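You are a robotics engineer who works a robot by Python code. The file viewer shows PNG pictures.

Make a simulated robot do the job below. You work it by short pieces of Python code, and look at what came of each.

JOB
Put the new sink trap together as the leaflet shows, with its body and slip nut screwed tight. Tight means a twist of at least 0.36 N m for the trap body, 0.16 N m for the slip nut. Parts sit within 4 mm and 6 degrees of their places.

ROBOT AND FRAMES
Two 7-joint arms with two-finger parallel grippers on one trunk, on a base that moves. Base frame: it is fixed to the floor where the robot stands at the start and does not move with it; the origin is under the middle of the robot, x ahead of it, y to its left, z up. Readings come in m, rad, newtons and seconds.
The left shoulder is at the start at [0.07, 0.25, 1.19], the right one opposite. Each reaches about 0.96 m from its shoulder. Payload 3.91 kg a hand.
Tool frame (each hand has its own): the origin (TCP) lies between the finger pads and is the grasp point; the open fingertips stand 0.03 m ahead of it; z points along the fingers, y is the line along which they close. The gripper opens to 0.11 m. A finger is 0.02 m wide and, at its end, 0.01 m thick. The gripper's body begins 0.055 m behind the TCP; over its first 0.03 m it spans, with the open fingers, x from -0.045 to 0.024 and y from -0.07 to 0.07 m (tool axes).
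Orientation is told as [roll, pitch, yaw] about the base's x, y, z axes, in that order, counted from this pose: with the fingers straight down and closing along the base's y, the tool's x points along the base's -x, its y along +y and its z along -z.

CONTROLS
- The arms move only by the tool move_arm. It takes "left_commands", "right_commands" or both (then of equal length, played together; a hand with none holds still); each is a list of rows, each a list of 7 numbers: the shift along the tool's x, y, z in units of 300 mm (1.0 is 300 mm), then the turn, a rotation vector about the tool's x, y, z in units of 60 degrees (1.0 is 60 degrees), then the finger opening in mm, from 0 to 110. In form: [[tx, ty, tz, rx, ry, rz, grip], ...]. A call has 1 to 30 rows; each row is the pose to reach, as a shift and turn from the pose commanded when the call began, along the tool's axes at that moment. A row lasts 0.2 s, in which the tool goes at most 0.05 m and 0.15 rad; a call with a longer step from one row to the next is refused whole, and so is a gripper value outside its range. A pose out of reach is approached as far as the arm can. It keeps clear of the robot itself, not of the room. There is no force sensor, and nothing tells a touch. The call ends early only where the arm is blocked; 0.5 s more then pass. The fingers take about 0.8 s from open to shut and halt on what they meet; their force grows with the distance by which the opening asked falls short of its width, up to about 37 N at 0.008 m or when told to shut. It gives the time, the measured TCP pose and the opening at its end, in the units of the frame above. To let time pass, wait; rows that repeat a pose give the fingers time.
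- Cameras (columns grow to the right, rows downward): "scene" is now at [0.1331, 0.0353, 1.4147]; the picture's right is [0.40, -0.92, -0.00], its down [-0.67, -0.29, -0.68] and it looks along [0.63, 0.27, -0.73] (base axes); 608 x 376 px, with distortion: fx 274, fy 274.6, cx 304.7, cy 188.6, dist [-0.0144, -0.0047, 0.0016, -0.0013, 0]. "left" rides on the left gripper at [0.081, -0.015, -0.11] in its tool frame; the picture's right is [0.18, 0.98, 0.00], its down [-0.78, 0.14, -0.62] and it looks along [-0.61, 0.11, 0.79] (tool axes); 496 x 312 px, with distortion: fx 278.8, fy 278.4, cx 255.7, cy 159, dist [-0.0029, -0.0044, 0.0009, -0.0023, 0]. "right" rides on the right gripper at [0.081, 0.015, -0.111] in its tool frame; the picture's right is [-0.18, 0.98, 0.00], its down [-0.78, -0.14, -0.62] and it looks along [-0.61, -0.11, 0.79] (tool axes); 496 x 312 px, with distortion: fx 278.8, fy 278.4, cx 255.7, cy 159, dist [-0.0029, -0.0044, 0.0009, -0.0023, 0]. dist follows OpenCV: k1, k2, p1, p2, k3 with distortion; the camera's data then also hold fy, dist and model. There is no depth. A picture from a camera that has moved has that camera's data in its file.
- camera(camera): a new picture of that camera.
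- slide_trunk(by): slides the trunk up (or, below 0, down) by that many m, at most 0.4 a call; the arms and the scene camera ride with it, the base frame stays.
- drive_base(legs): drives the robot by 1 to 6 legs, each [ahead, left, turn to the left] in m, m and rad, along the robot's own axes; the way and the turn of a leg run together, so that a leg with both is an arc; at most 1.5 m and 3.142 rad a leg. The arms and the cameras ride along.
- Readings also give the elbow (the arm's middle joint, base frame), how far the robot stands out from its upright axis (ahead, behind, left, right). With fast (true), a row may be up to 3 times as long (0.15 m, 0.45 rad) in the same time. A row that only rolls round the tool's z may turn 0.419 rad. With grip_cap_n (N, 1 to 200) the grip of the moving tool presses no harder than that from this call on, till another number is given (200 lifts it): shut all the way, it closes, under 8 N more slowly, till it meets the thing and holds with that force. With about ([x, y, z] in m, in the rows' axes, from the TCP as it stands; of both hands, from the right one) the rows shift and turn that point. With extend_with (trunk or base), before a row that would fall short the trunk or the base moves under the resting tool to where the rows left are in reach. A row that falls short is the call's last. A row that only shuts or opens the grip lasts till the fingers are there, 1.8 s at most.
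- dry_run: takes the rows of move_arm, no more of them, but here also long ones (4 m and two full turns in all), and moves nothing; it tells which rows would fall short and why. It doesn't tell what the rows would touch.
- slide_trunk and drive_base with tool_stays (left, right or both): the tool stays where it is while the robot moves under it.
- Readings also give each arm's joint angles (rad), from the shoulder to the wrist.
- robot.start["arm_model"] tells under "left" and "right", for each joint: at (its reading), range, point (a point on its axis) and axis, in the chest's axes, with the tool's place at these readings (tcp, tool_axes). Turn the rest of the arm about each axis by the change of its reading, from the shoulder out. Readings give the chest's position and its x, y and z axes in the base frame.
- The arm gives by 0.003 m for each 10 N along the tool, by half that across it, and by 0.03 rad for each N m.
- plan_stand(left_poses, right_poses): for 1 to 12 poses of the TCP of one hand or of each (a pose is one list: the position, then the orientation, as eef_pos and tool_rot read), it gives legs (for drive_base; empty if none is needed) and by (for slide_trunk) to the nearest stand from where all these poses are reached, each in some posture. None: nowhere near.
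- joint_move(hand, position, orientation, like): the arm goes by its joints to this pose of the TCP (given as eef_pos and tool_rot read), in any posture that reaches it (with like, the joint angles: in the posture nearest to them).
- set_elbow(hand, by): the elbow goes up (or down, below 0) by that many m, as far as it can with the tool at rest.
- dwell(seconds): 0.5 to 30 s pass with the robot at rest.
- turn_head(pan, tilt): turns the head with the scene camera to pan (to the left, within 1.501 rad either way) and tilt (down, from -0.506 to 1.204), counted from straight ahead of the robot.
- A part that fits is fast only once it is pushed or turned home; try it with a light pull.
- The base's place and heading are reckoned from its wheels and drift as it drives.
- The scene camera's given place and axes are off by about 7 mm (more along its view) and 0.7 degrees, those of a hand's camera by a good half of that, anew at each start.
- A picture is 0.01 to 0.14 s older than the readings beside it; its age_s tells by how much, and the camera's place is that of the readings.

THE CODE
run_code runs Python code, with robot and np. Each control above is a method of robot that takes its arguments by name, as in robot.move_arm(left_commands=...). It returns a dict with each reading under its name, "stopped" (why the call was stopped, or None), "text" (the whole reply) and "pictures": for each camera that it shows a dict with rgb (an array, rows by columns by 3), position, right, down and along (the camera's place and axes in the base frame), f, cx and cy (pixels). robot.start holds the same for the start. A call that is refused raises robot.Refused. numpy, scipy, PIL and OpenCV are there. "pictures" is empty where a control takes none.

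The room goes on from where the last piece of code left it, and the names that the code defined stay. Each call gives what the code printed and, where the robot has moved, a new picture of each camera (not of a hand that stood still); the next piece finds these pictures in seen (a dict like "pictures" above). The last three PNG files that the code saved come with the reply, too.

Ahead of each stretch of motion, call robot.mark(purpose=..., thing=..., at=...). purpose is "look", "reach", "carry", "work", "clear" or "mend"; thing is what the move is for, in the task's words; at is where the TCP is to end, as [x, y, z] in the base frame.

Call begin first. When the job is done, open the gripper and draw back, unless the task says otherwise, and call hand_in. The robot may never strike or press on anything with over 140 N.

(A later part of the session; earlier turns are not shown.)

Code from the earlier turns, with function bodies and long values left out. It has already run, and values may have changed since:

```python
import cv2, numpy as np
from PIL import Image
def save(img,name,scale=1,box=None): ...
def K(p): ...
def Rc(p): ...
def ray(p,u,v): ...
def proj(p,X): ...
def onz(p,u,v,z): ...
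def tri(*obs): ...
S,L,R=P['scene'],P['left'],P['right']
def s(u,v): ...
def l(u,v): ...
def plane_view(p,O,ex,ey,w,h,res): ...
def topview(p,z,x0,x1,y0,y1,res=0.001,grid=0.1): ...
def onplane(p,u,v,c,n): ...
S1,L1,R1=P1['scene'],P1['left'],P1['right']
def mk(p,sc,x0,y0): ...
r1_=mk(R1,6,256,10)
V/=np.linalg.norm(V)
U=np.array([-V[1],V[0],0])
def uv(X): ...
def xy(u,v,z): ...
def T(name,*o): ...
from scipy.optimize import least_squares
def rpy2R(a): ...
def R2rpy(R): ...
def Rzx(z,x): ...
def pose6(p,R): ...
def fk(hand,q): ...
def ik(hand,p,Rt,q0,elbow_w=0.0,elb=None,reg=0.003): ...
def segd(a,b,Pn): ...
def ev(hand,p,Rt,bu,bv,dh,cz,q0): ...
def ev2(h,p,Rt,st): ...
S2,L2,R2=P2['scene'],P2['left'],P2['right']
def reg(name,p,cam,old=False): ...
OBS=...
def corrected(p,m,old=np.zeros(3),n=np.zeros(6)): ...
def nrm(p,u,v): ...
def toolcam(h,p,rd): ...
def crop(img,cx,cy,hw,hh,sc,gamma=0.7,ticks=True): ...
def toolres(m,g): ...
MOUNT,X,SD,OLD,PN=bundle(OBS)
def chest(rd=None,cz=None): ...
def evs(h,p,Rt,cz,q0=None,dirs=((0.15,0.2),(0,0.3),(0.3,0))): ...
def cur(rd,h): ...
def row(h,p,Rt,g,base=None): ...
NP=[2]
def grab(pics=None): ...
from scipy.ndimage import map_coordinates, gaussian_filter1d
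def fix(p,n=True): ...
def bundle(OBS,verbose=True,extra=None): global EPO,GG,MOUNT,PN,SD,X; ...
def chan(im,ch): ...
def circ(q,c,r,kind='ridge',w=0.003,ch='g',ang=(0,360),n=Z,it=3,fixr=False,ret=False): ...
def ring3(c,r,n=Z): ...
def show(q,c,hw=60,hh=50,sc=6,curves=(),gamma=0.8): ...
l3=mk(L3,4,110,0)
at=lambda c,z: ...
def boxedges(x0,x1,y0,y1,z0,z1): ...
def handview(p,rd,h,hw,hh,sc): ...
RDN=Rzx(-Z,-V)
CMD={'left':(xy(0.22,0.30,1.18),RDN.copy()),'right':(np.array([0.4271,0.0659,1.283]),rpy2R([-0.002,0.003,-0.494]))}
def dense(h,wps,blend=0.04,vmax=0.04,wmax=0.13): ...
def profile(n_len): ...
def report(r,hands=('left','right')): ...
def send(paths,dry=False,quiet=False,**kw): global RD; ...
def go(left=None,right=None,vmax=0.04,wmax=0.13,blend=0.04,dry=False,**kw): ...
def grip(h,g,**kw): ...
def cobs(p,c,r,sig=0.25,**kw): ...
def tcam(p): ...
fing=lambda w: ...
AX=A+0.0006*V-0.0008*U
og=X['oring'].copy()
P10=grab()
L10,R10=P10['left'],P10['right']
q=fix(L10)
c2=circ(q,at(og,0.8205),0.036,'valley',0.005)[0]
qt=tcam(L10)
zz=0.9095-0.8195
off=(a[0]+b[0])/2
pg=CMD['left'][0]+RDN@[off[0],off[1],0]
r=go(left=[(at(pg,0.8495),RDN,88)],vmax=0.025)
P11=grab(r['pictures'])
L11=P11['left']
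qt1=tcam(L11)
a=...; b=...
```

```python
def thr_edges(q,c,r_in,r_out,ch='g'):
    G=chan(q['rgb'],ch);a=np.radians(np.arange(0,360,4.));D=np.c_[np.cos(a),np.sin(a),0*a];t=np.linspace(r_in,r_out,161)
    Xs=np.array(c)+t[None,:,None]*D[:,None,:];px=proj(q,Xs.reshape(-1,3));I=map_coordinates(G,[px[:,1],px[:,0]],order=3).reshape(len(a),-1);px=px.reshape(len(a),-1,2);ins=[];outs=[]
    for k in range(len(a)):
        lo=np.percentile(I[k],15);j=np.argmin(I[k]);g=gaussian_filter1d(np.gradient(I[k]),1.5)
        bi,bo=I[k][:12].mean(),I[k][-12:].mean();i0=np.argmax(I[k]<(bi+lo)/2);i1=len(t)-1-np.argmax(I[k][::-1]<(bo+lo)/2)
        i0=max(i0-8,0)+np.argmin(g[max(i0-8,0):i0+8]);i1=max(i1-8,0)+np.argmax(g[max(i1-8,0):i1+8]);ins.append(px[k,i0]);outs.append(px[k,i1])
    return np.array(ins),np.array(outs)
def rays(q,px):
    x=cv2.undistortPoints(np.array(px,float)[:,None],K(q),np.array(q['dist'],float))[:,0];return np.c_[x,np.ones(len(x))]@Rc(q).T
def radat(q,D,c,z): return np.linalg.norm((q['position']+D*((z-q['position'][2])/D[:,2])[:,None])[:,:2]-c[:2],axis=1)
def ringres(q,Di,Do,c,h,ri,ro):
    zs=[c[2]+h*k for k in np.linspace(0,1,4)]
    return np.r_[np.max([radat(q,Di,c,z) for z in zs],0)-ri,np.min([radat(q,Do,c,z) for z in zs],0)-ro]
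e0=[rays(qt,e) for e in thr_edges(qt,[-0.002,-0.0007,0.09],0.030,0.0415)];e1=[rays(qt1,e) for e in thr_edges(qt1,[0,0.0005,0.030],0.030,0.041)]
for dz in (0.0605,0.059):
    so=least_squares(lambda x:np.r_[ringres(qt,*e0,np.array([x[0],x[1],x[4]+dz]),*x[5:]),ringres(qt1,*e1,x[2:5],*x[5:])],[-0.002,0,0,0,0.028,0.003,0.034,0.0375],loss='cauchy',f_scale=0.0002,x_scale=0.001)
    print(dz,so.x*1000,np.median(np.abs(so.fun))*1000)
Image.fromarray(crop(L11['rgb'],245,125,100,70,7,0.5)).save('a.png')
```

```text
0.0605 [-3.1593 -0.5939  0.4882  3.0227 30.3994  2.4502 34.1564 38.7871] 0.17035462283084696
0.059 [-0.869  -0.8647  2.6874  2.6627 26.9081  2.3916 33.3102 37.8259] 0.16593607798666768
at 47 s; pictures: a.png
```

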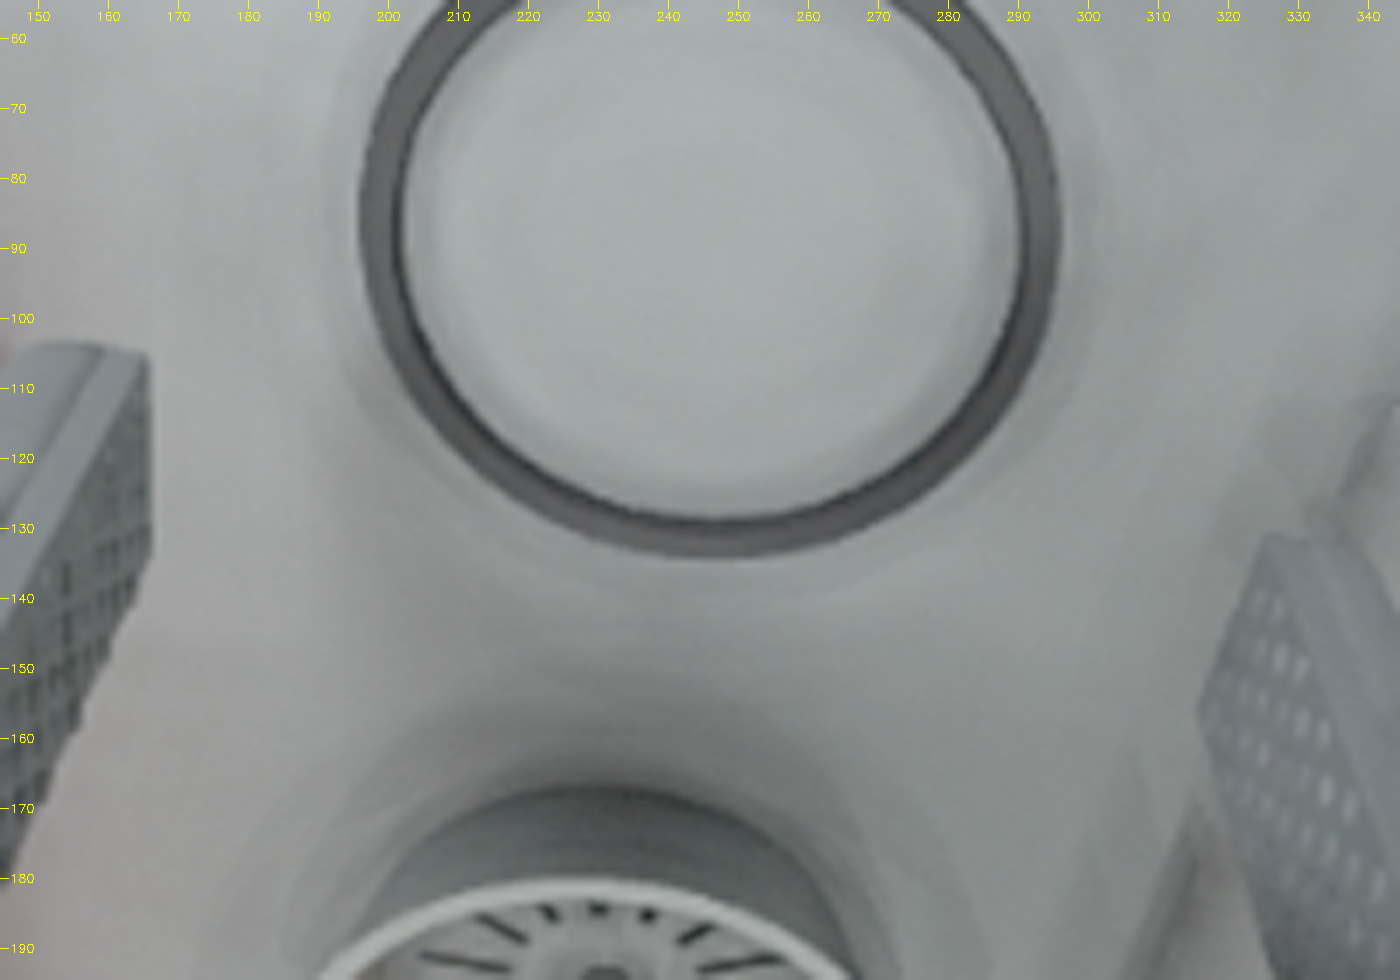

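```python
def grab(pics=None):
    pics=seen if pics is None else pics;NP[0]+=1;out={}
    for c,p in pics.items():
        p=dict(p);reg(c[0]+str(NP[0]),p,c);p['ep']=2;out[c]=p
    return out
def snap(*cams): return grab({c:robot.camera(camera=c)['pictures'][c] for c in (cams or ('left','right'))})
P11=snap();L11=P11['left'];qt1=tcam(L11)
e1=[rays(qt1,e) for e in thr_edges(qt1,[0,0.0005,0.030],0.030,0.041)]
for dz in (0.0605,0.059):
    so=least_squares(lambda x:np.r_[ringres(qt,*e0,np.array([x[0],x[1],x[4]+dz]),*x[5:]),ringres(qt1,*e1,x[2:5],*x[5:])],[-0.002,0,0,0,0.028,0.003,0.034,0.0375],loss='cauchy',f_scale=0.0002,x_scale=0.001)
    print(dz,so.x*1000,np.median(np.abs(so.fun))*1000)
Image.fromarray(crop(L11['rgb'],245,125,100,70,7,0.5)).save('a.png')
```

```text
0.0605 [-2.4974 -0.6729 -0.5975  0.2569 28.846   2.6548 33.9448 38.4801] 0.06908918783259804
0.059 [-0.22   -0.9422  1.633  -0.0358 25.3864  2.5896 33.1027 37.5253] 0.0675025874996224
at 47 s; pictures: a.png
```

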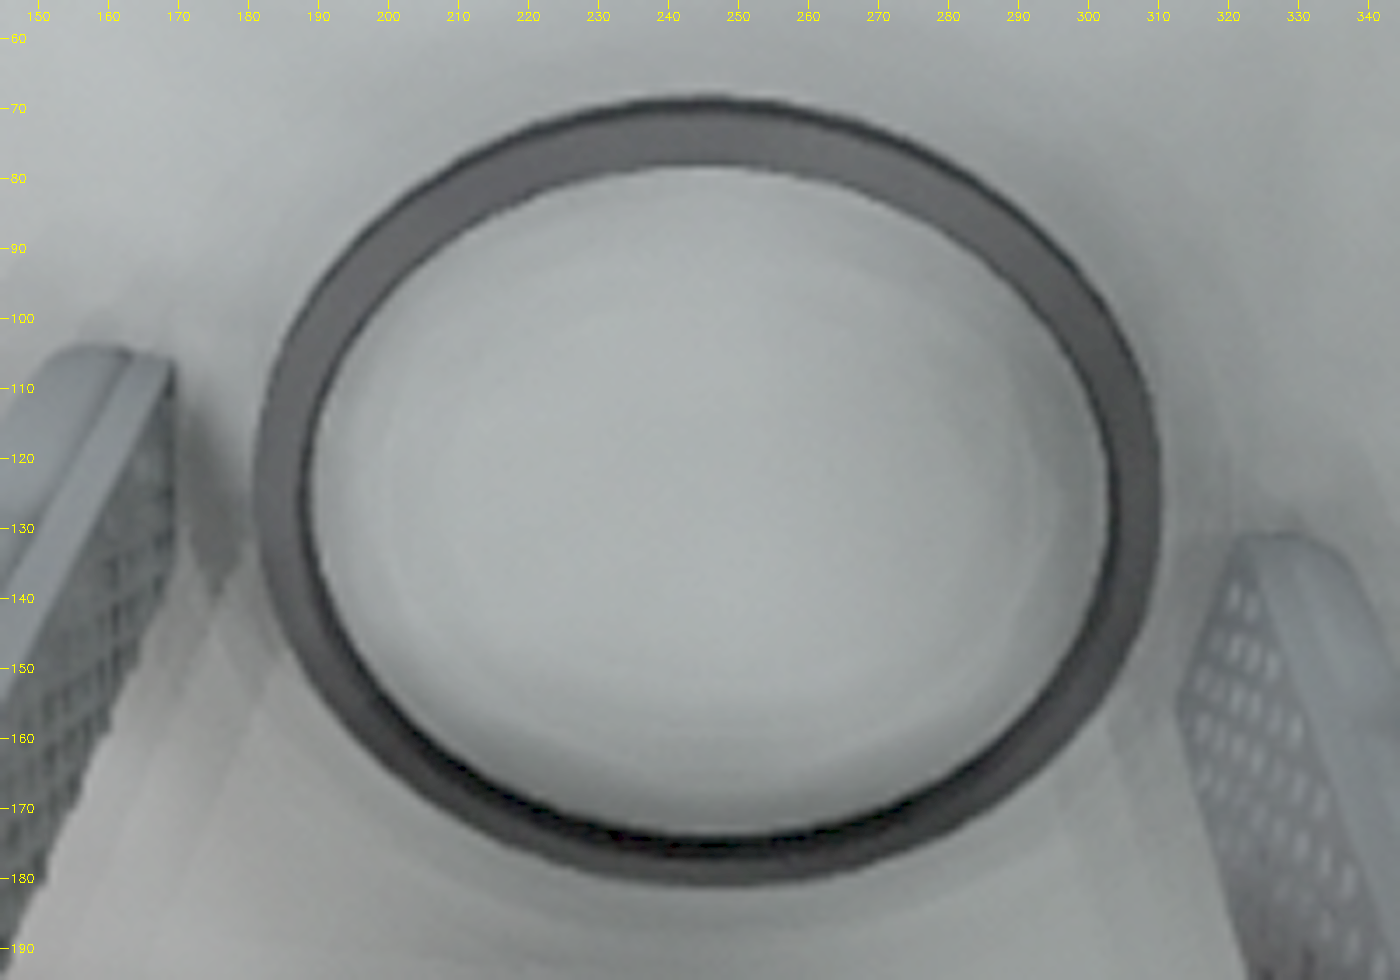

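```python
r=send({'left':[(at(pg,0.8485),RDN,88)]})
r=grip('left',0,grip_cap_n=18)
def fitring(p,z0=0.0275,fixro=None,guess=(0,0)):
    q=tcam(p);e=[rays(q,a) for a in thr_edges(q,[guess[0],guess[1],z0+0.0013],0.031,0.040)]
    so=least_squares(lambda x:ringres(q,*e,np.array([x[0],x[1],z0]),*x[2:]),[0,0,0.003,0.034,0.0375],loss='cauchy',f_scale=0.0002,x_scale=0.001)
    return so.x*1000,np.median(np.abs(so.fun))*1000
P12=snap('left');L12=P12['left']
for z in (0.026,0.0275,0.029): print(z,fitring(L12,z))
Image.fromarray(crop(L12['rgb'],245,125,100,70,7,0.5)).save('a.png')
```

```text
left uvz [0.6848 0.3127 0.8508] err mm [ 0.4 -0.6  2.3] rot mrad [ 3. -1. -1.] grip 0.0878 q [ 1.38  0.97 -2.09  1.08  1.82 -0.92  0.04]
   elbow [0.6742 0.0125 1.2645] forearm-leaflet 0.153 chest z 1.318
left uvz [0.6859 0.3133 0.8499] err mm [1.5 0.  1.4] rot mrad [-0. -2.  3.] grip 0.0751 q [ 1.38  0.97 -2.09  1.08  1.82 -0.92  0.04]
   elbow [0.6753 0.01   1.2603] forearm-leaflet 0.154 chest z 1.318
0.026 (array([ 1.3145, -0.0303,  2.5785, 33.3679, 37.856 ]), np.float64(0.06526270149994837))
0.0275 (array([ 0.3239,  0.1078,  2.779 , 33.7684, 38.2531]), np.float64(0.0654428253288597))
0.029 (array([-0.3579,  0.2056,  2.198 , 33.9215, 38.5959]), np.float64(0.08811637318791726))
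at 49 s; pictures: scene, right, left, a.png
```

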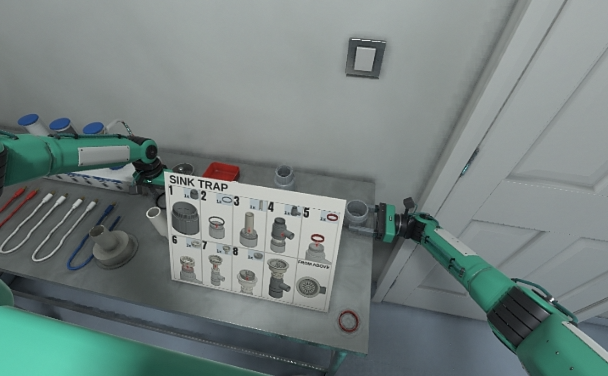

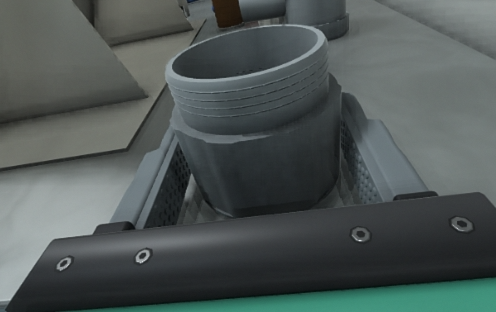

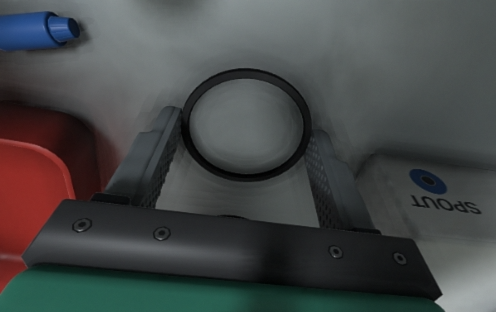

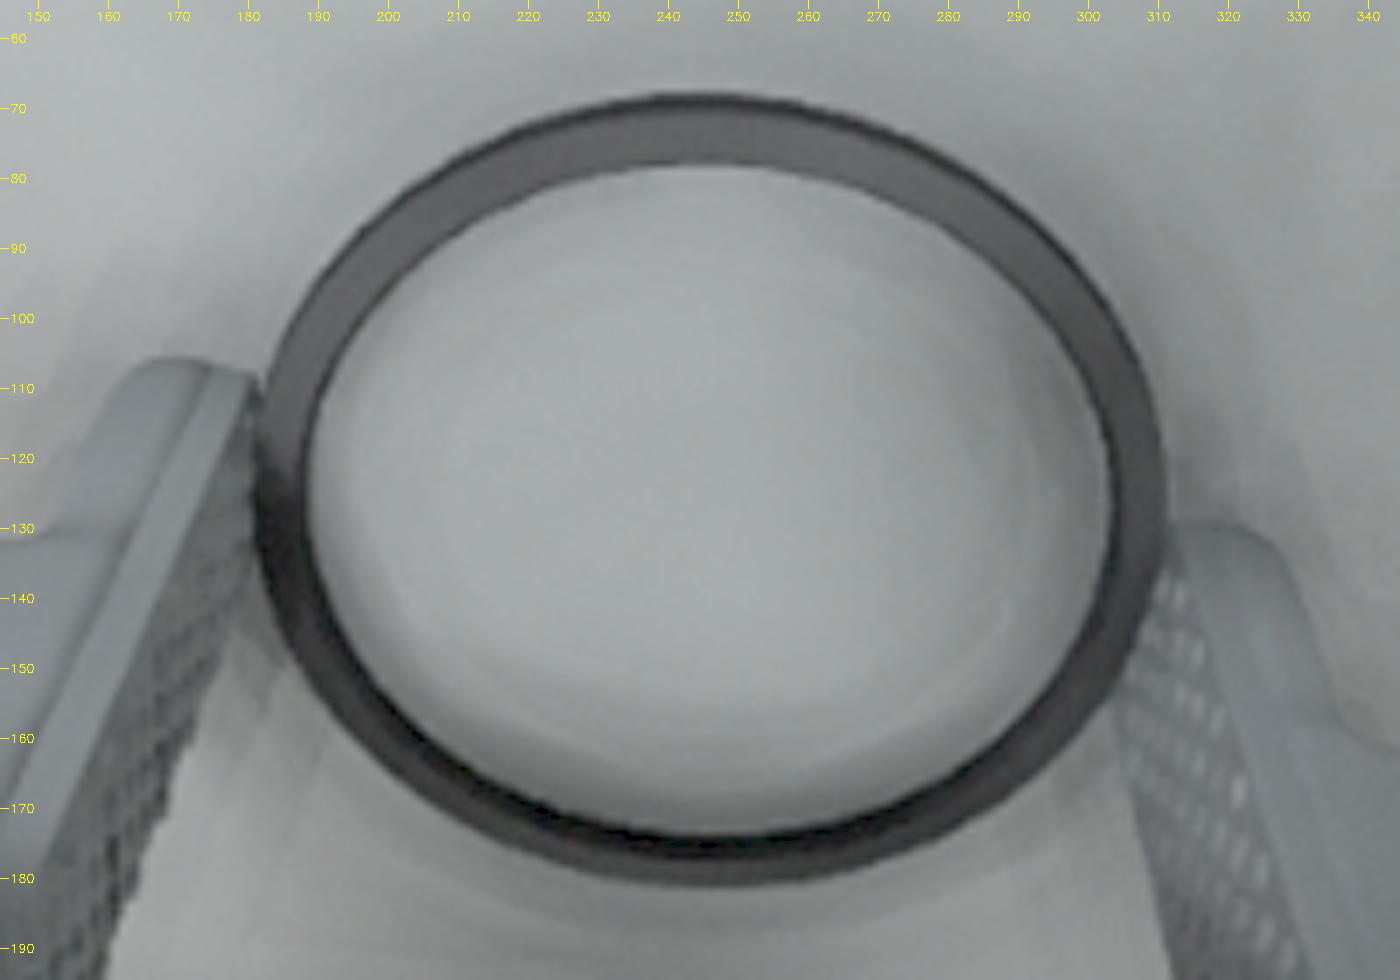

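```python
zt=0.820
pa=AX+0.0005*V
wl=[(at(pg,1.02),RDN,0),(xy(0.60,0.365,1.04),),(at(pa,1.04),),(at(pa,0.922),)]
robot.mark(purpose="carry",thing="O-ring",at=list(at(pa,0.897)))
r=go(left=wl,vmax=0.044,blend=0.06);report(r,['right'])
```

```text
left uvz [0.0703 0.3645 0.9249] err mm [-0.9 -1.6  2.9] rot mrad [-0. -2.  3.] grip 0.0751 q [ 1.48  0.03 -2.02  1.12  1.69 -1.12  1.07]
   elbow [0.3545 0.1827 1.2743] forearm-leaflet 0.118 chest z 1.3195
right uvz [0.0572 0.3648 0.8411] err mm [-0.8 -0.2  0.1] rot mrad [0. 1. 3.] grip 0.0749 q [ 0.74  0.26 -1.1   0.64 -0.47  1.25 -2.12]
   elbow [-0.2318  0.061   1.0366] forearm-leaflet 0.297 chest z 1.3195
at 55 s; pictures: scene, right, left
```

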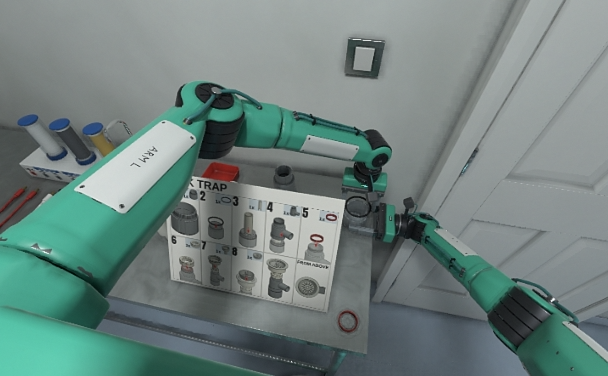

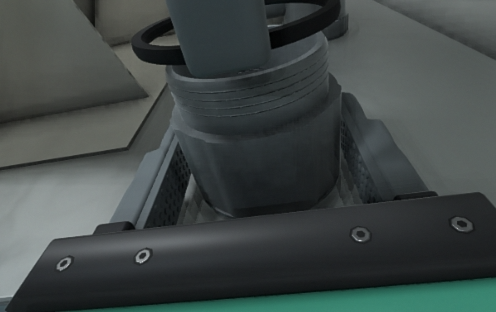

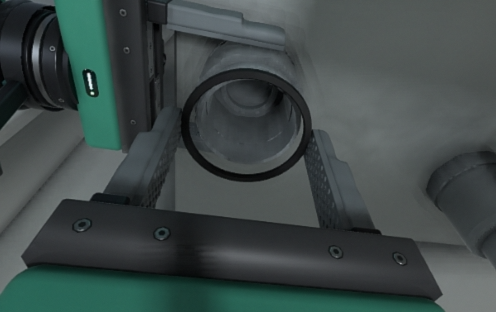

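```python
P13=grab();L13,R13=P13['left'],P13['right'];qt=tcam(L13)
for z in (0.038,0.040,0.042): print(z,circ(qt,[0,0,z],0.0294,'out+',w=0.0025,ang=(110,250)),circ(qt,[0,0,z],0.032,'out-',w=0.002,ang=(130,230),fixr=True)[0])
print(fitring(L13,0.0272))
c=np.array([0,0,0.040])
a=show(qt,[0,0,0.033],80,72,8,[ring3(c,0.0294),ring3(c,0.032)],gamma=0.5)
Image.fromarray(a).save('a.png')
Image.fromarray(crop(R13['rgb'],240,70,125,70,6,0.5)).save('b.png')
```

```text
0.038 (array([-0.    ,  0.0011,  0.038 ]), np.float64(0.028829387901299443), np.float64(0.0001113267588245901), np.float64(0.9142857142857143)) [0.0011 0.0012 0.038 ]
0.04 (array([-0.0015,  0.0014,  0.04  ]), np.float64(0.028998222473493516), np.float64(0.00011126364124454044), np.float64(0.9428571428571428)) [-0.0008  0.0013  0.04  ]
0.042 (array([0.0062, 0.0021, 0.042 ]), np.float64(0.03686847278746174), np.float64(0.000371927295148268), np.float64(0.8285714285714286)) [ 0.0004 -0.0015  0.042 ]
(array([ 0.4615,  0.0947,  2.8765, 33.6887, 38.1726]), np.float64(0.08204794322748746))
at 55 s; pictures: a.png, b.png
```

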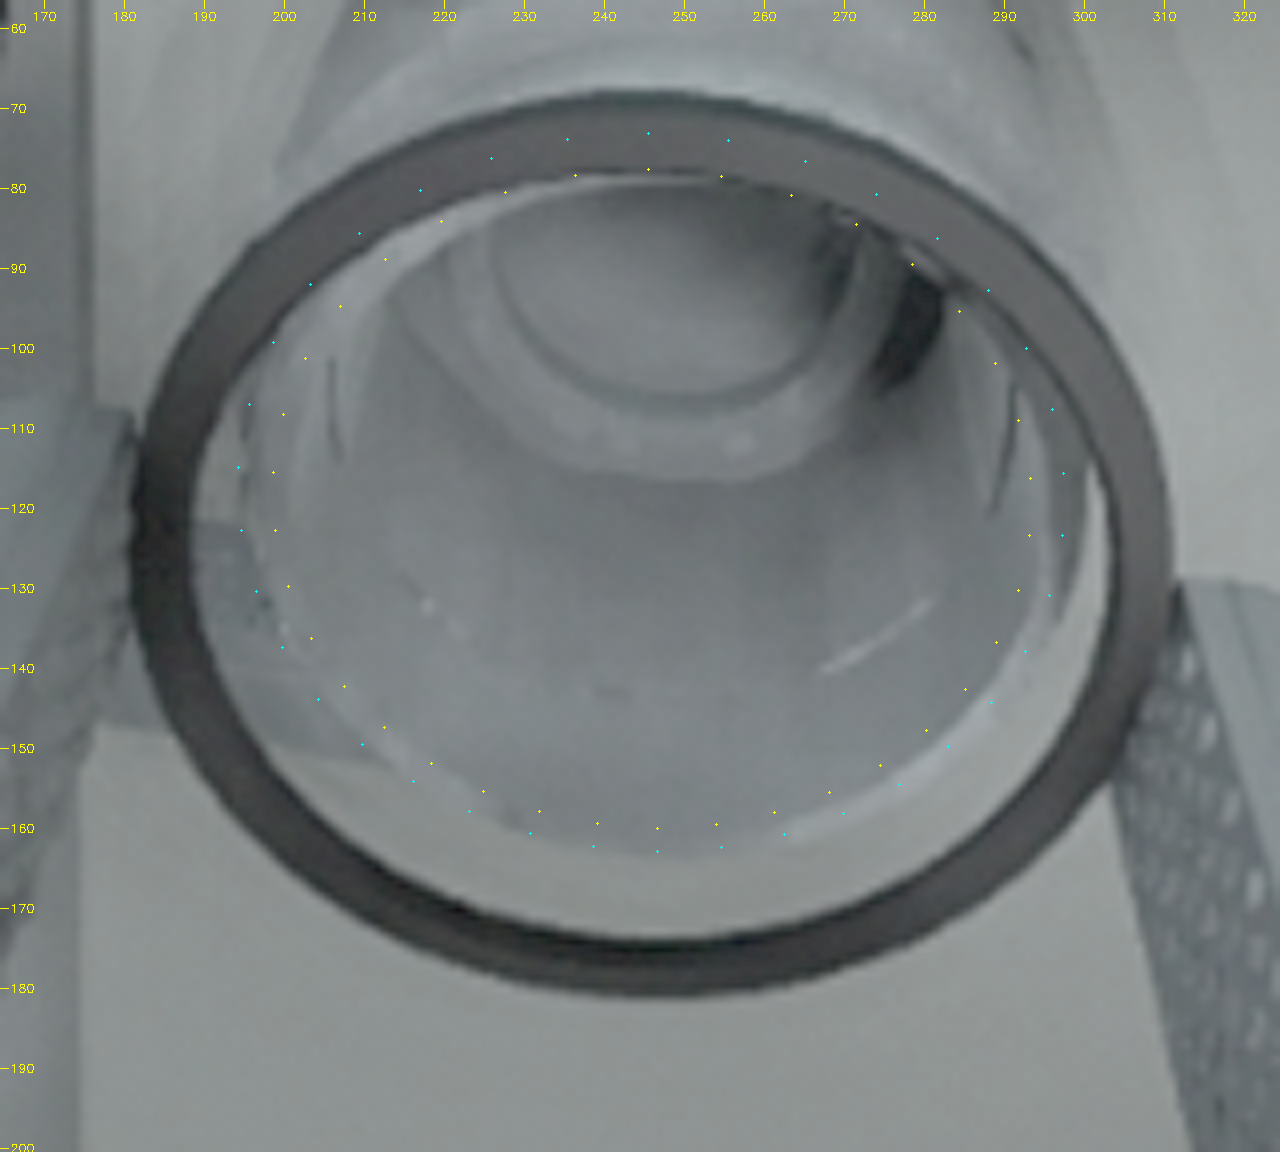

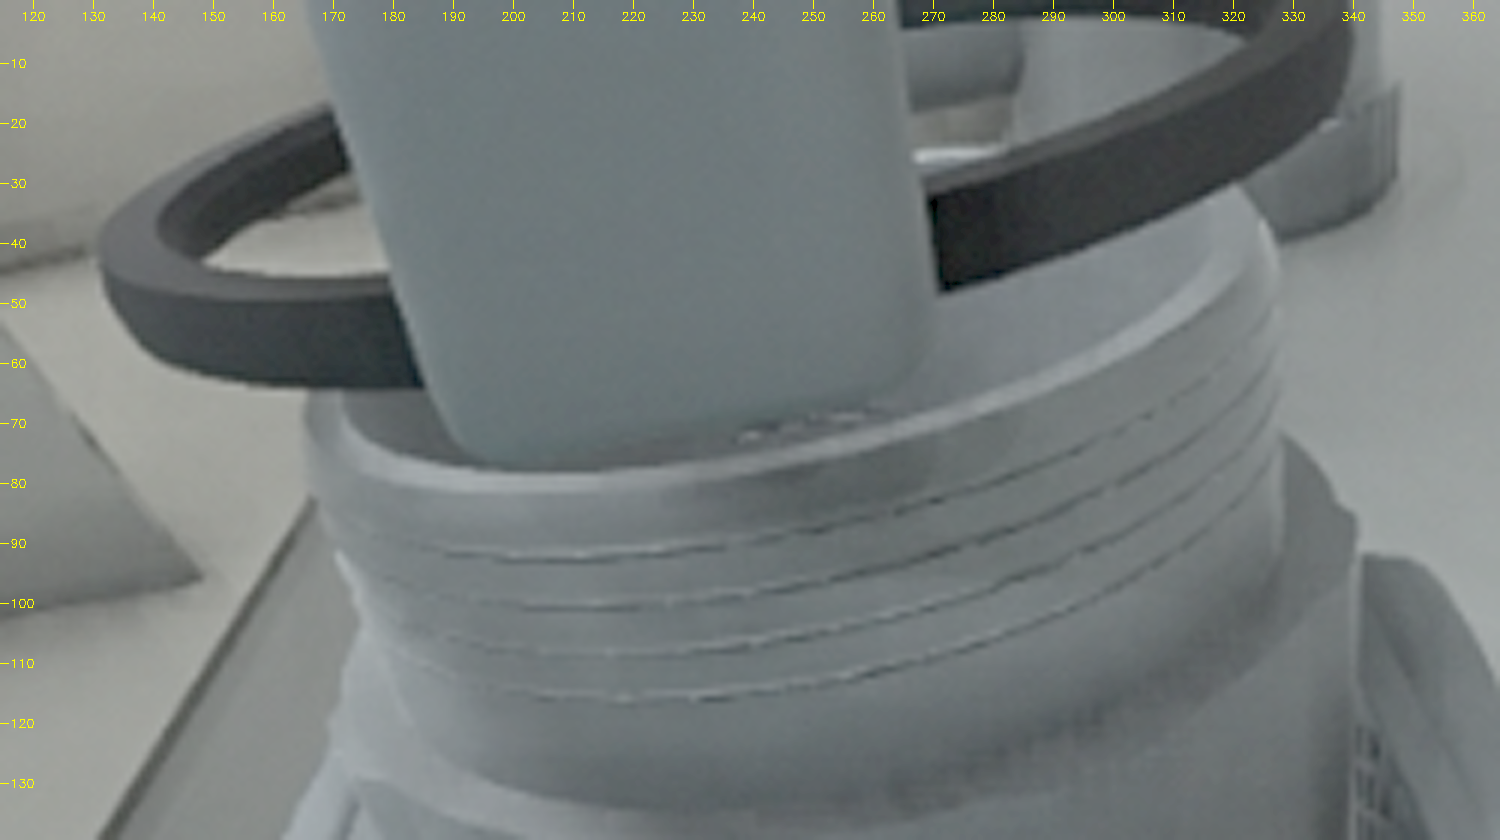

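```python
def ccam(p,pose=None):
    t,Rt=pose or CMD[p['cam']];q=tcam(p);M=Rt@Rc(q);q['position']=t+Rt@q['position'];q['right'],q['down'],q['along']=M.T;return q
HOLD=CMD['right']
def edgepts(q,curve,normal3,w_px=4,sign=0,ch='g'):
    "search along image normals of a projected 3D curve; normal3 = 3D outward directions"
    G=chan(q['rgb'],ch);p0=proj(q,curve);tg=np.gradient(p0,axis=0);nn=np.c_[tg[:,1],-tg[:,0]];nn/=np.linalg.norm(nn,axis=1)[:,None]+1e-9
    o=proj(q,curve+normal3*1e-4)-p0;nn*=np.sign((nn*o).sum(1))[:,None];t=np.linspace(-w_px,w_px,int(w_px*10)+1)
    px=p0[:,None]+t[None,:,None]*nn[:,None];I=map_coordinates(G,[px[...,1].ravel(),px[...,0].ravel()],order=3,mode='nearest').reshape(len(p0),-1)
    g=gaussian_filter1d(np.gradient(I,axis=1),2,axis=1);g=np.abs(g) if sign==0 else g*sign;j=g.argmax(1)
    ok=(j>0)&(j<len(t)-1)&(p0[:,1]>2)&(p0[:,1]<309)&(p0[:,0]>2)&(p0[:,0]<493)
    return px[np.arange(len(j)),j],nn,ok,g.max(1)
def arc(c,r,a0,a1,n=None):
    a=np.radians(np.linspace(a0,a1,n or max(6,int(abs(a1-a0)/4))));D=np.cos(a)[:,None]*V+np.sin(a)[:,None]*U;return np.array(c)+r*D,D
def fitarcs(model,x0,w=(5,3,2),verbose=False):
    "model(x)-> list of (q,curve,normal3,sign[,ch])"
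    x=np.array(x0,float)
    for wp in w:
        E=[edgepts(m[0],m[1],m[2],wp,m[3],*(m[4:])) for m in model(x)]
        def f(x): return np.concatenate([((proj(m[0],m[1])-e[0])*e[1]).sum(1)[e[2]] for m,e in zip(model(x),E)])
        so=least_squares(f,x,loss='cauchy',f_scale=0.4,x_scale=0.001,diff_step=None);x=so.x
    sd=np.sqrt(np.diag(np.linalg.pinv(so.jac.T@so.jac)))*0.4
    return x,float(np.median(np.abs(so.fun))),sd
qr=ccam(R10,HOLD)
# angles: 0=+V, 90=+U ; the right camera looks from 270
def mcup(x):
    c=xy(*x[:3]);return [(qr,*arc(c,0.0294,190,350),1),(qr,*arc(c,0.0294,10,170),1),(qr,*arc(c,x[3],10,170),-1)]
xc,res,sd=fitarcs(mcup,[0.072,0.365,0.885,0.032]);print('cup in right frame',xc,res,sd)
qr2=ccam(R13,HOLD)
def mring(x):
    c=xy(*x[:3]);b=c-[0,0,x[3]];ro=0.0378
    return [(qr2,*arc(b,ro,195,245),1),(qr2,*arc(b,ro,295,345),1),(qr2,*arc(c,ro,140,185),1),(qr2,*arc(c,x[4],190,245),-1),(qr2,*arc(c,x[4],295,345),-1),(qr2,*arc(c,x[4],130,170),1)]
xr,res,sd=fitarcs(mring,[0.071,0.363,0.899,0.004,0.0337],w=(6,4,2));print('ring in right frame',xr,res,sd)
Image.fromarray(show(qr2,xy(*xc[:3]),125,70,6,[m[1] for m in mring(xr)]+[m[1] for m in mcup(xc)],gamma=0.5)).save('a.png')
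```

```text
cup in right frame [0.0738 0.3648 0.8842 0.0321] 0.19745579203925334 [0.0002 0.0001 0.0001 0.0001]
ring in right frame [0.0719 0.3638 0.8977 0.0045 0.0348] 0.2361485945101997 [0.0003 0.0001 0.0001 0.0001 0.0002]
at 55 s; pictures: a.png
```

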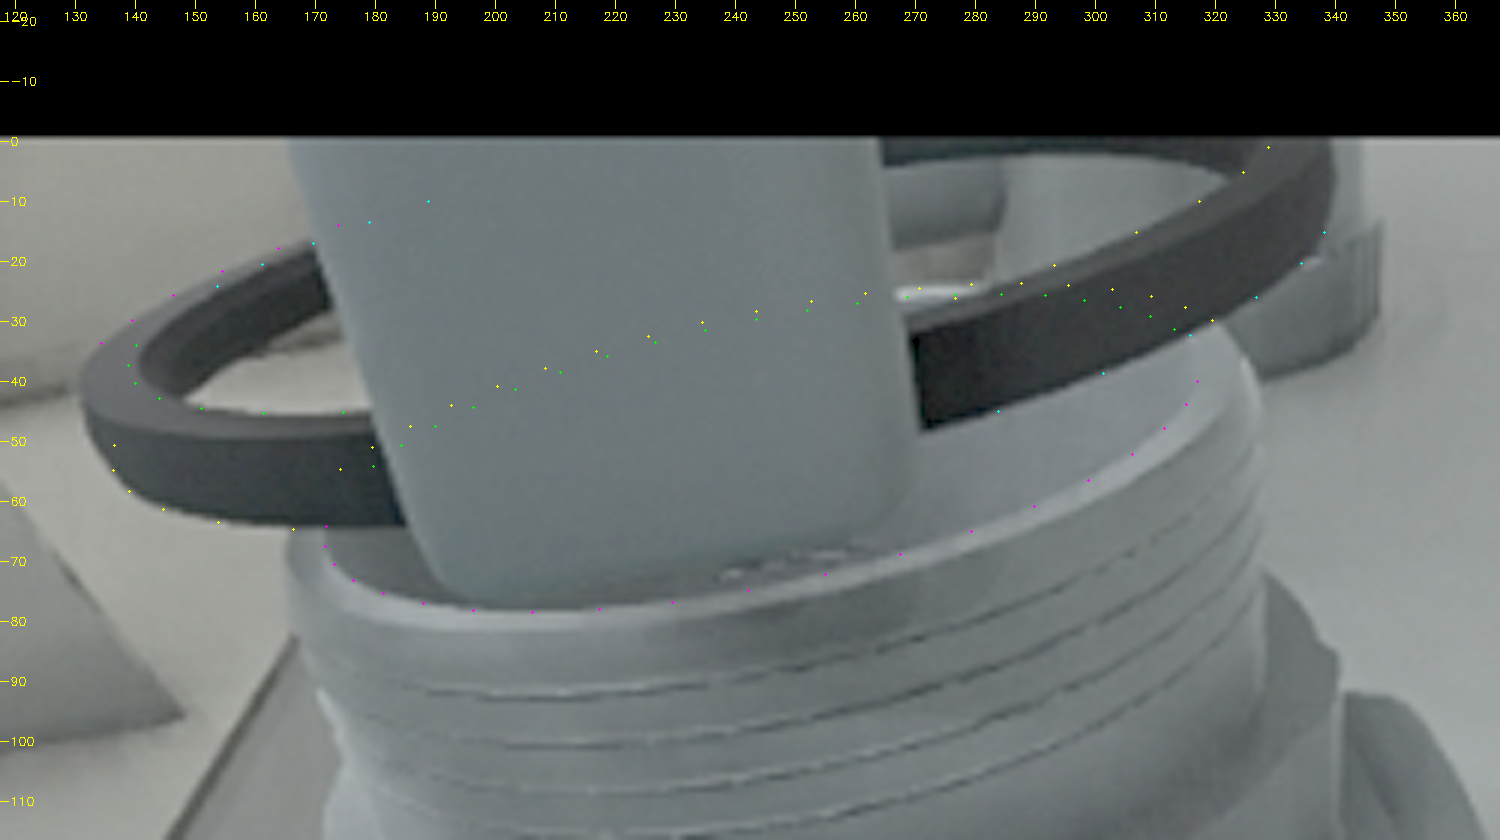

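```python
pa=pa+0.0013*U+0.0013*V
r=go(left=[(at(pa,0.918),),(at(pa,0.906),)],vmax=0.008,blend=0.003)
P14=snap();qr2=ccam(P14['right'],HOLD)
xr,res,sd=fitarcs(mring,[0.0735,0.365,0.8817,0.0045,0.0345],w=(6,4,2));print('ring in right frame',xr,res,sd)
print(fitring(P14['left'],0.0272))
```

```text
left uvz [0.0714 0.3662 0.9065] err mm [-1.1 -1.2  0.5] rot mrad [0. 0. 3.] grip 0.0751 q [ 1.46  0.02 -2.05  1.09  1.7  -1.1   1.05]
   elbow [0.3499 0.1802 1.2671] forearm-leaflet 0.108 chest z 1.3176
ring in right frame [0.0742 0.3655 0.8812 0.0059 0.0342] 0.3091194656599896 [0.0003 0.0001 0.0001 0.0002 0.0001]
(array([ 0.901 ,  0.1463, -0.    , 33.2805, 38.2487]), np.float64(0.16762407231628307))
at 56 s; pictures: scene, right, left
```

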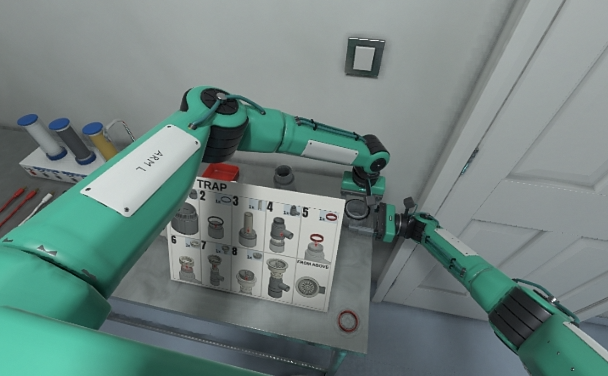

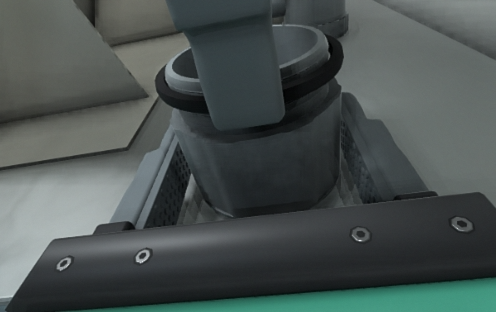

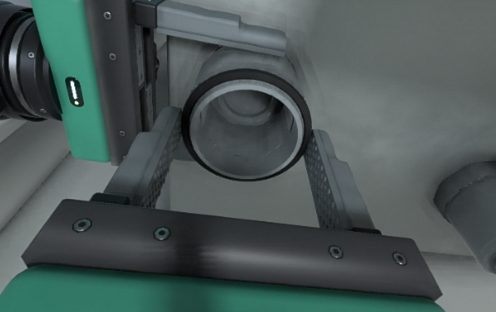

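```python
robot.mark(purpose="work",thing="push the O-ring home",at=list(at(pa,0.894)))
r=go(left=[(at(pa,0.892)-0.0003*V,)],vmax=0.007)
P15=snap();qr2=ccam(P15['right'],HOLD)
cS=xy(xc[0],xc[1],0.8647)
Image.fromarray(show(qr2,cS,110,70,7,[arc(cS,0.0378,180,360)[0],arc(cS+[0,0,0.0045],0.0378,180,360)[0]],gamma=0.5)).save('a.png')
```

```text
left uvz [0.0714 0.3661 0.8954] err mm [-1.1 -1.   3.4] rot mrad [ 1. -7.  1.] grip 0.075 q [ 1.44  0.02 -2.05  1.06  1.69 -1.09  1.04]
   elbow [0.3458 0.1774 1.2562] forearm-leaflet 0.099 chest z 1.3186
at 57 s; pictures: scene, right, left, a.png
```

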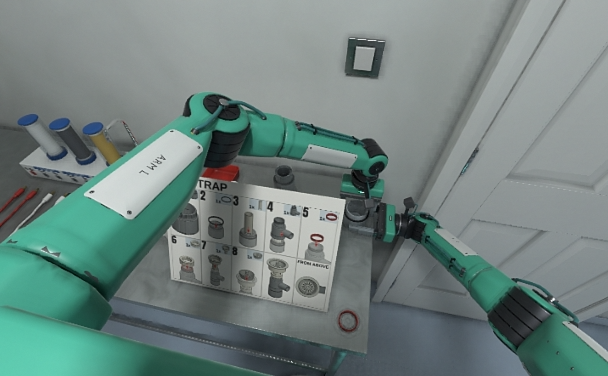

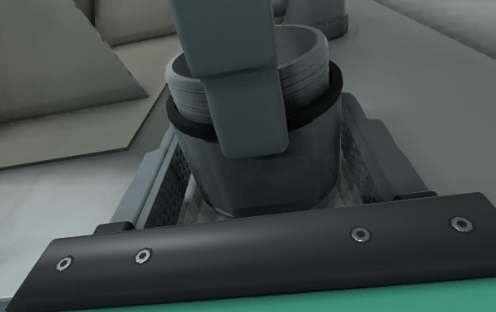

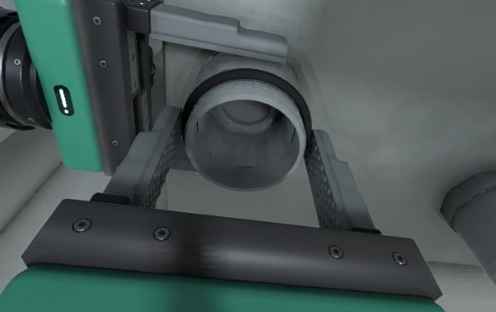

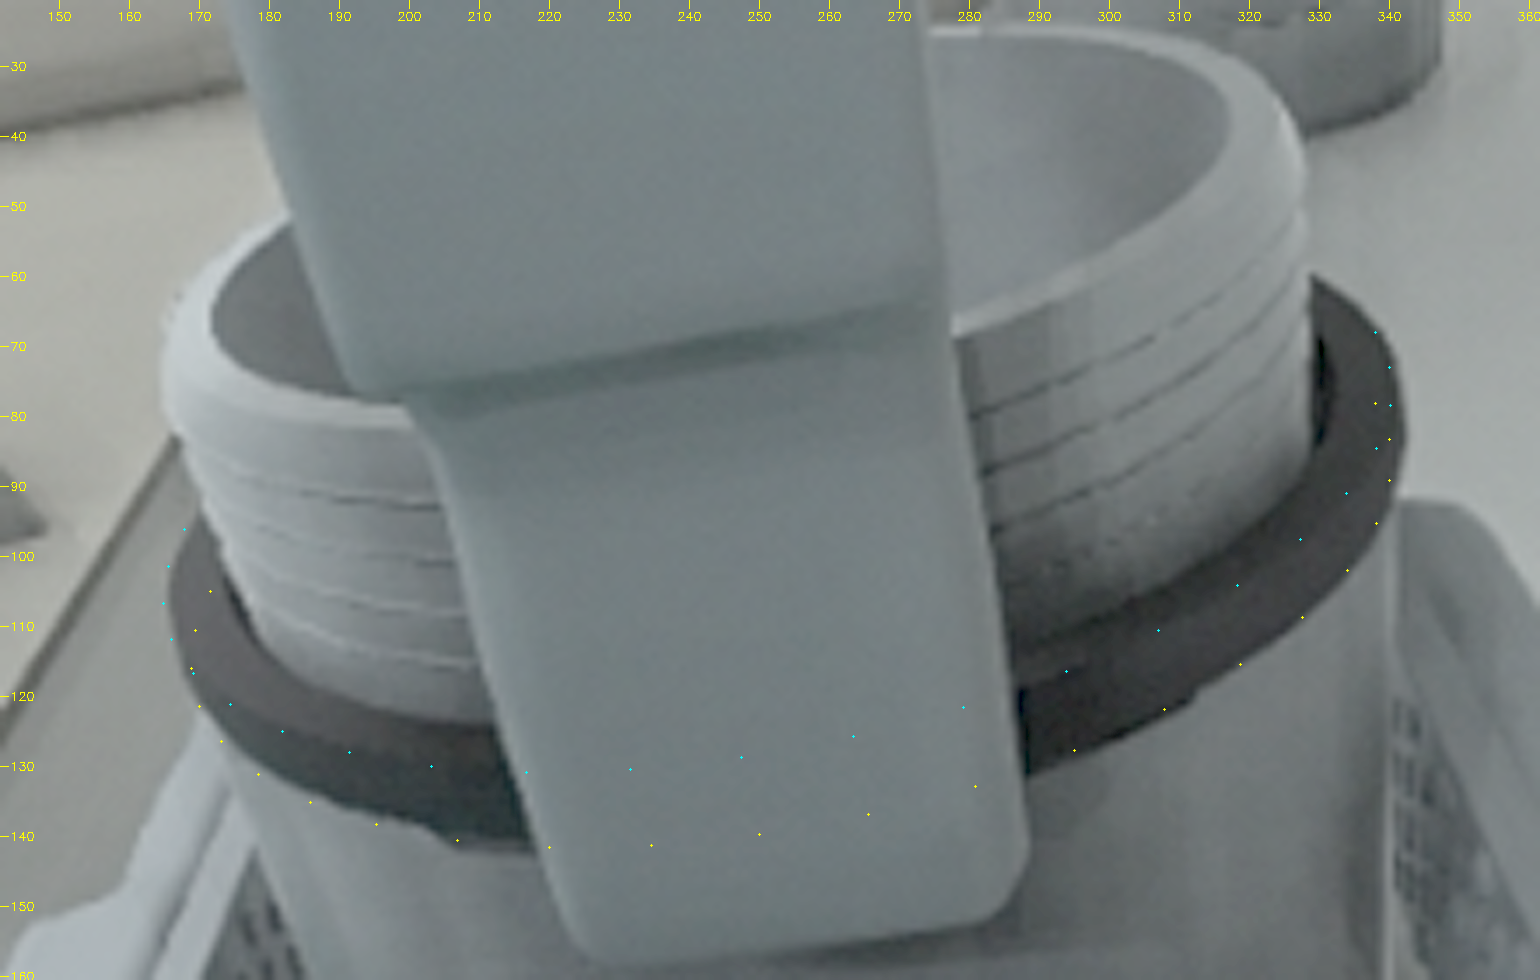

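```python
r=send({'left':[(at(CMD['left'][0],0.8972),RDN,0)]})
P16=snap();qr2=ccam(P16['right'],HOLD)
Image.fromarray(show(qr2,cS,110,70,7,[arc(cS,0.0378,180,360)[0],arc(cS+[0,0,0.0045],0.0378,180,360)[0]],gamma=0.5)).save('a.png')
```

```text
left uvz [0.0737 0.3667 0.897 ] err mm [ 1.2 -0.4 -0.2] rot mrad [1. 2. 3.] grip 0.075 q [ 1.44  0.02 -2.05  1.07  1.69 -1.09  1.04]
   elbow [0.348  0.1782 1.2595] forearm-leaflet 0.101 chest z 1.3174
at 57 s; pictures: scene, right, a.png
```

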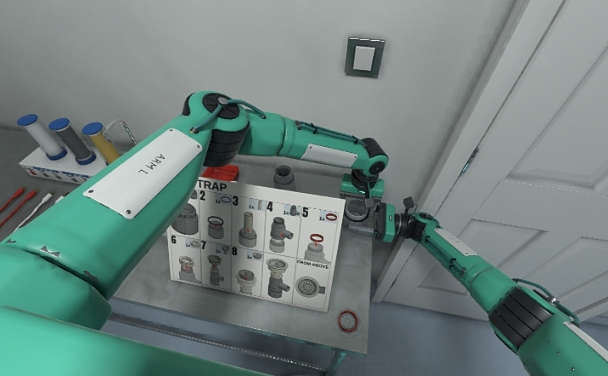

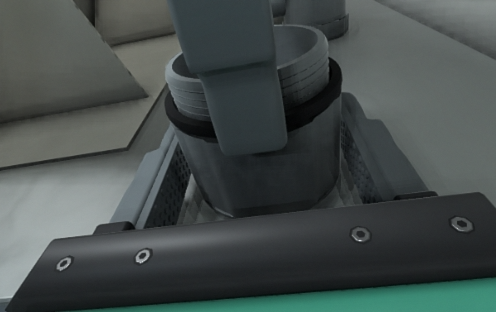

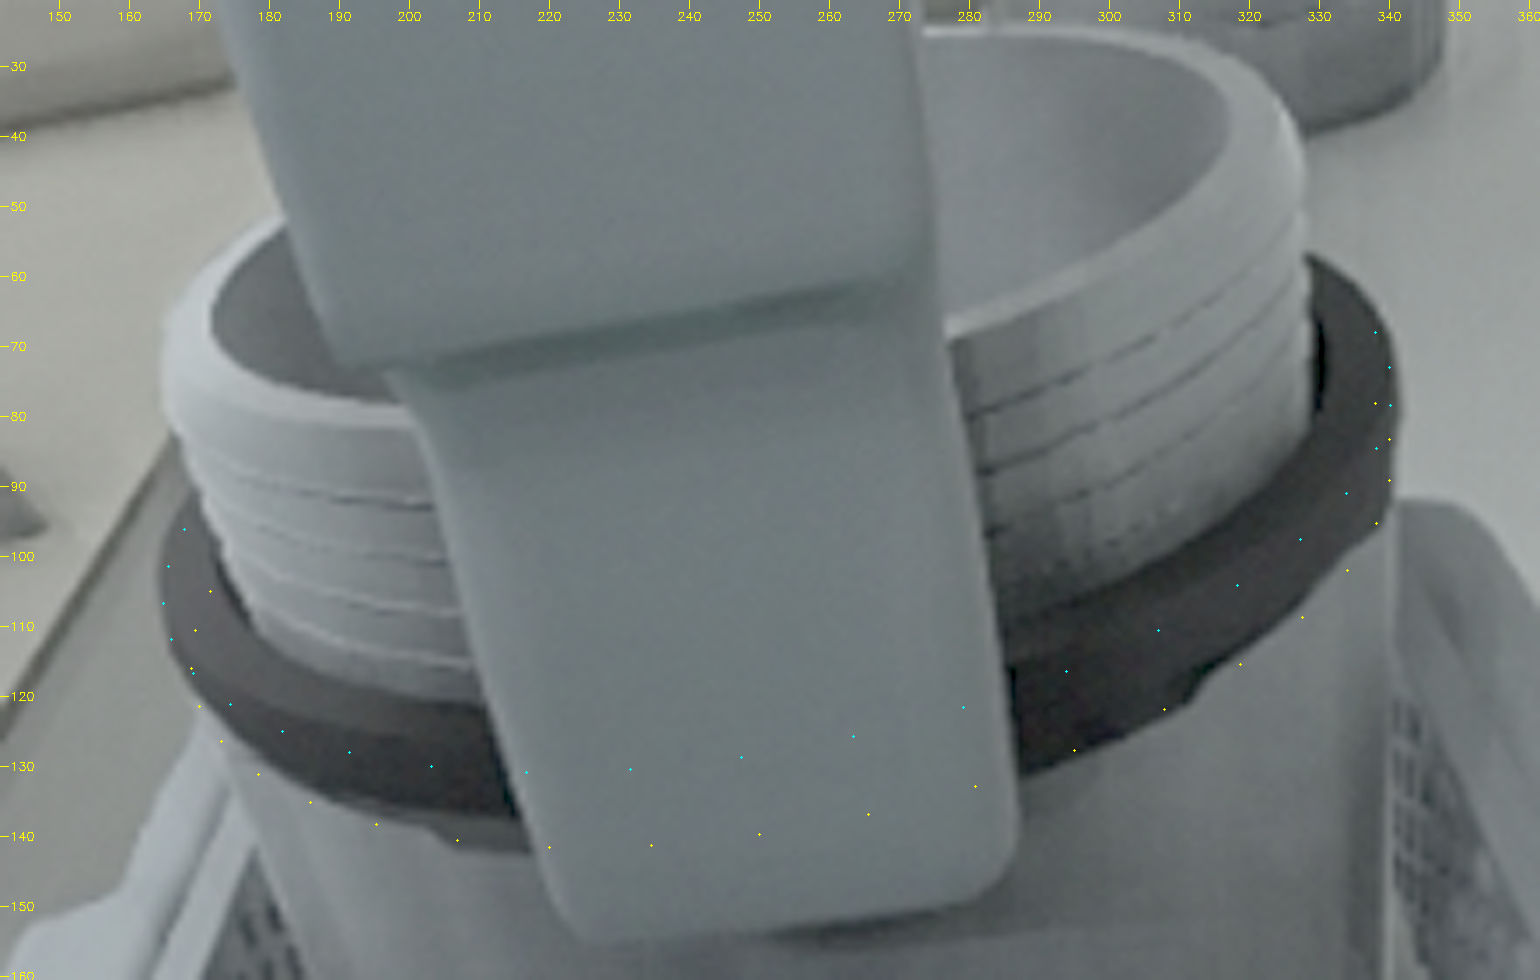

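```python
r=send({'left':[(at(CMD['left'][0],0.8942),RDN,0)]},quiet=True)
robot.mark(purpose="clear",thing="O-ring",at=list(at(pa,1.04)))
r=grip('left',90,quiet=True)
tb=X['tube'].copy()
wl=[(at(pa,1.04),RDN,90),(xy(0.64,0.365,1.04),RDN,70),(xy(0.632,0.22,1.04),RDN,60),(at(tb,0.995),RDN,60)]
robot.mark(purpose="reach",thing="dip tube",at=list(at(tb,0.936)))
r=go(left=wl,vmax=0.046,blend=0.06)
```

```text
left uvz [0.612  0.1976 0.9936] err mm [-0.4  3.4 -1.4] rot mrad [ 2. -3. -1.] grip 0.0602 q [ 1.74  1.36 -2.13  1.82  1.51 -1.18  0.44]
   elbow [ 0.7381 -0.1237  1.3279] forearm-leaflet 0.134 chest z 1.3211
at 64 s; pictures: scene, right, left
```

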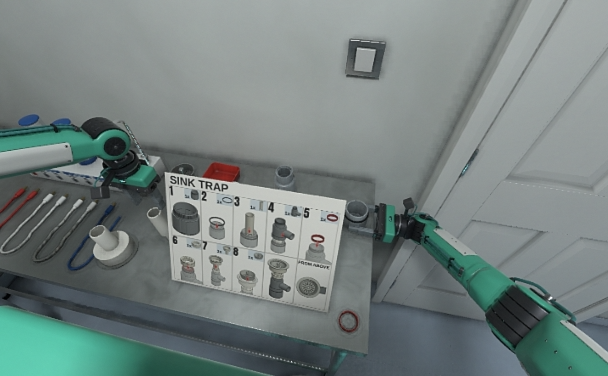

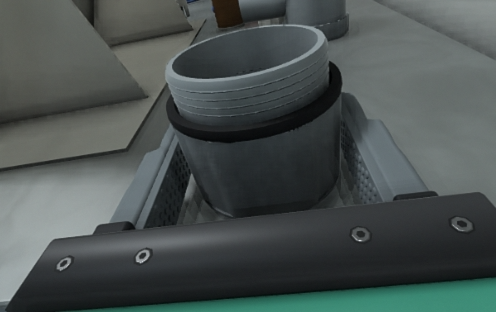

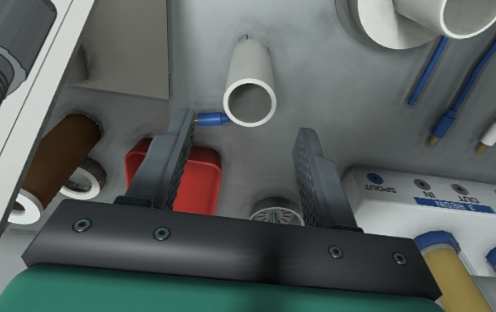

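```python
P17=grab();L17=P17['left']
OBS['tube']=[o for o in OBS['tube'] if o[0]['cam']=='scene']
for p in (L,L1,L2,L17):
    o,c2,rr,res=cobs(p,at(tb,0.933),0.0166,w=0.004 if p is not L17 else 0.005);OBS['tube'].append(o);print(p['id'],uv(c2),rr,res)
OBS['foot2']=[l3(1363,121),(L17,169.0,98.5)]
def extra(Xd): return [(Xd['oring'][2]-0.8222)/0.001,(Xd['red'][2]-0.8275)/0.0012]
bundle(OBS,extra=extra)
for n in ('red','cup','oring','tube','nut','body','bottle','tail','tailhead','strainer','knob','foot2','tl','tr'): print('%-9s'%n,uv(X[n]),np.round(SD[n]*1000,1))
qt=tcam(L17)
for z in (0.058,0.060,0.062): 
    c_,ri,_,_=circ(qt,[0.002,0,z],0.015,'out+',w=0.003);print(z,c_,ri,circ(qt,c_,0.018,'out-',w=0.002,ang=(90,270))[:2])
Image.fromarray(crop(L17['rgb'],250,80,45,55,11,0.8)).save('a.png')
```

```text
l0 [0.6118 0.1935 0.933 ] 0.01651823537861263 0.00010242197056958315
l1 [0.6121 0.1937 0.933 ] 0.01668249855300721 0.0001035298522816721
l2 [0.6125 0.1939 0.933 ] 0.016542383296521128 9.76971479616888e-05
l19 [0.6137 0.1926 0.933 ] 0.01583160774400943 0.0001648898008353942
rms px 0.22685191267241114 ep [ 0.0025 -0.0029  0.0115 -0.0003  0.0007  0.0006] g [ 0.0095  0.0555  0.0296  0.0234 -0.0639  0.0456  0.025 ]
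[[ 0.0003  0.0018  0.0071 -0.0035  0.0039 -0.0063]
 [ 0.0045 -0.006  -0.0059 -0.0034  0.0088 -0.0014]
 [-0.002  -0.002   0.0102 -0.0054 -0.0049 -0.008 ]]
[[0.0014 0.0015 0.0016 0.0019 0.0018 0.0014]
 [0.0002 0.0006 0.0014 0.0017 0.0013 0.001 ]
 [0.0002 0.0005 0.0012 0.0016 0.0011 0.0009]]
  out body l2 [-0.223  1.168]
red       [0.0499 0.2807 0.8274] [0.8 0.6 1. ]
cup       [0.1287 0.4077 0.8851] [1.  0.6 1.4]
oring     [0.685  0.311  0.8219] [1.  0.8 1. ]
tube      [0.6134 0.1931 0.9324] [1.1 0.7 1.7]
nut       [0.4163 0.3888 0.8412] [1.5 0.8 2.1]
body      [0.3139 0.4304 0.921 ] [1.5 0.8 2.1]
bottle    [0.4321 0.3145 0.9458] [1.2 0.8 1.8]
tail      [0.7319 0.1121 0.9219] [2.4 2.  3.1]
tailhead  [0.7307 0.1105 0.852 ] [2.5 2.1 3.7]
strainer  [0.6916 0.4276 0.8361] [3.1 1.2 4.1]
knob      [0.688  0.424  0.8567] [2.9 1.2 4.1]
foot2     [0.5335 0.2585 0.822 ] [1.2 0.9 1.7]
tl        [0.5322 0.2184 1.0829] [1.2 0.7 1.6]
tr        [0.1119 0.2266 1.0839] [1.1 0.6 1.7]
0.058 [0.0046 0.0011 0.058 ] 0.014655509856035105 (array([0.0046, 0.001 , 0.058 ]), np.float64(0.01778077727765329))
0.06 [0.0036 0.0012 0.06  ] 0.014829597319456446 (array([0.0036, 0.0012, 0.06  ]), np.float64(0.017989441055801393))
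0.062 [0.0026 0.0014 0.062 ] 0.01500182597387891 (array([0.0026, 0.0013, 0.062 ]), np.float64(0.018209832678795952))
at 64 s; pictures: a.png
```

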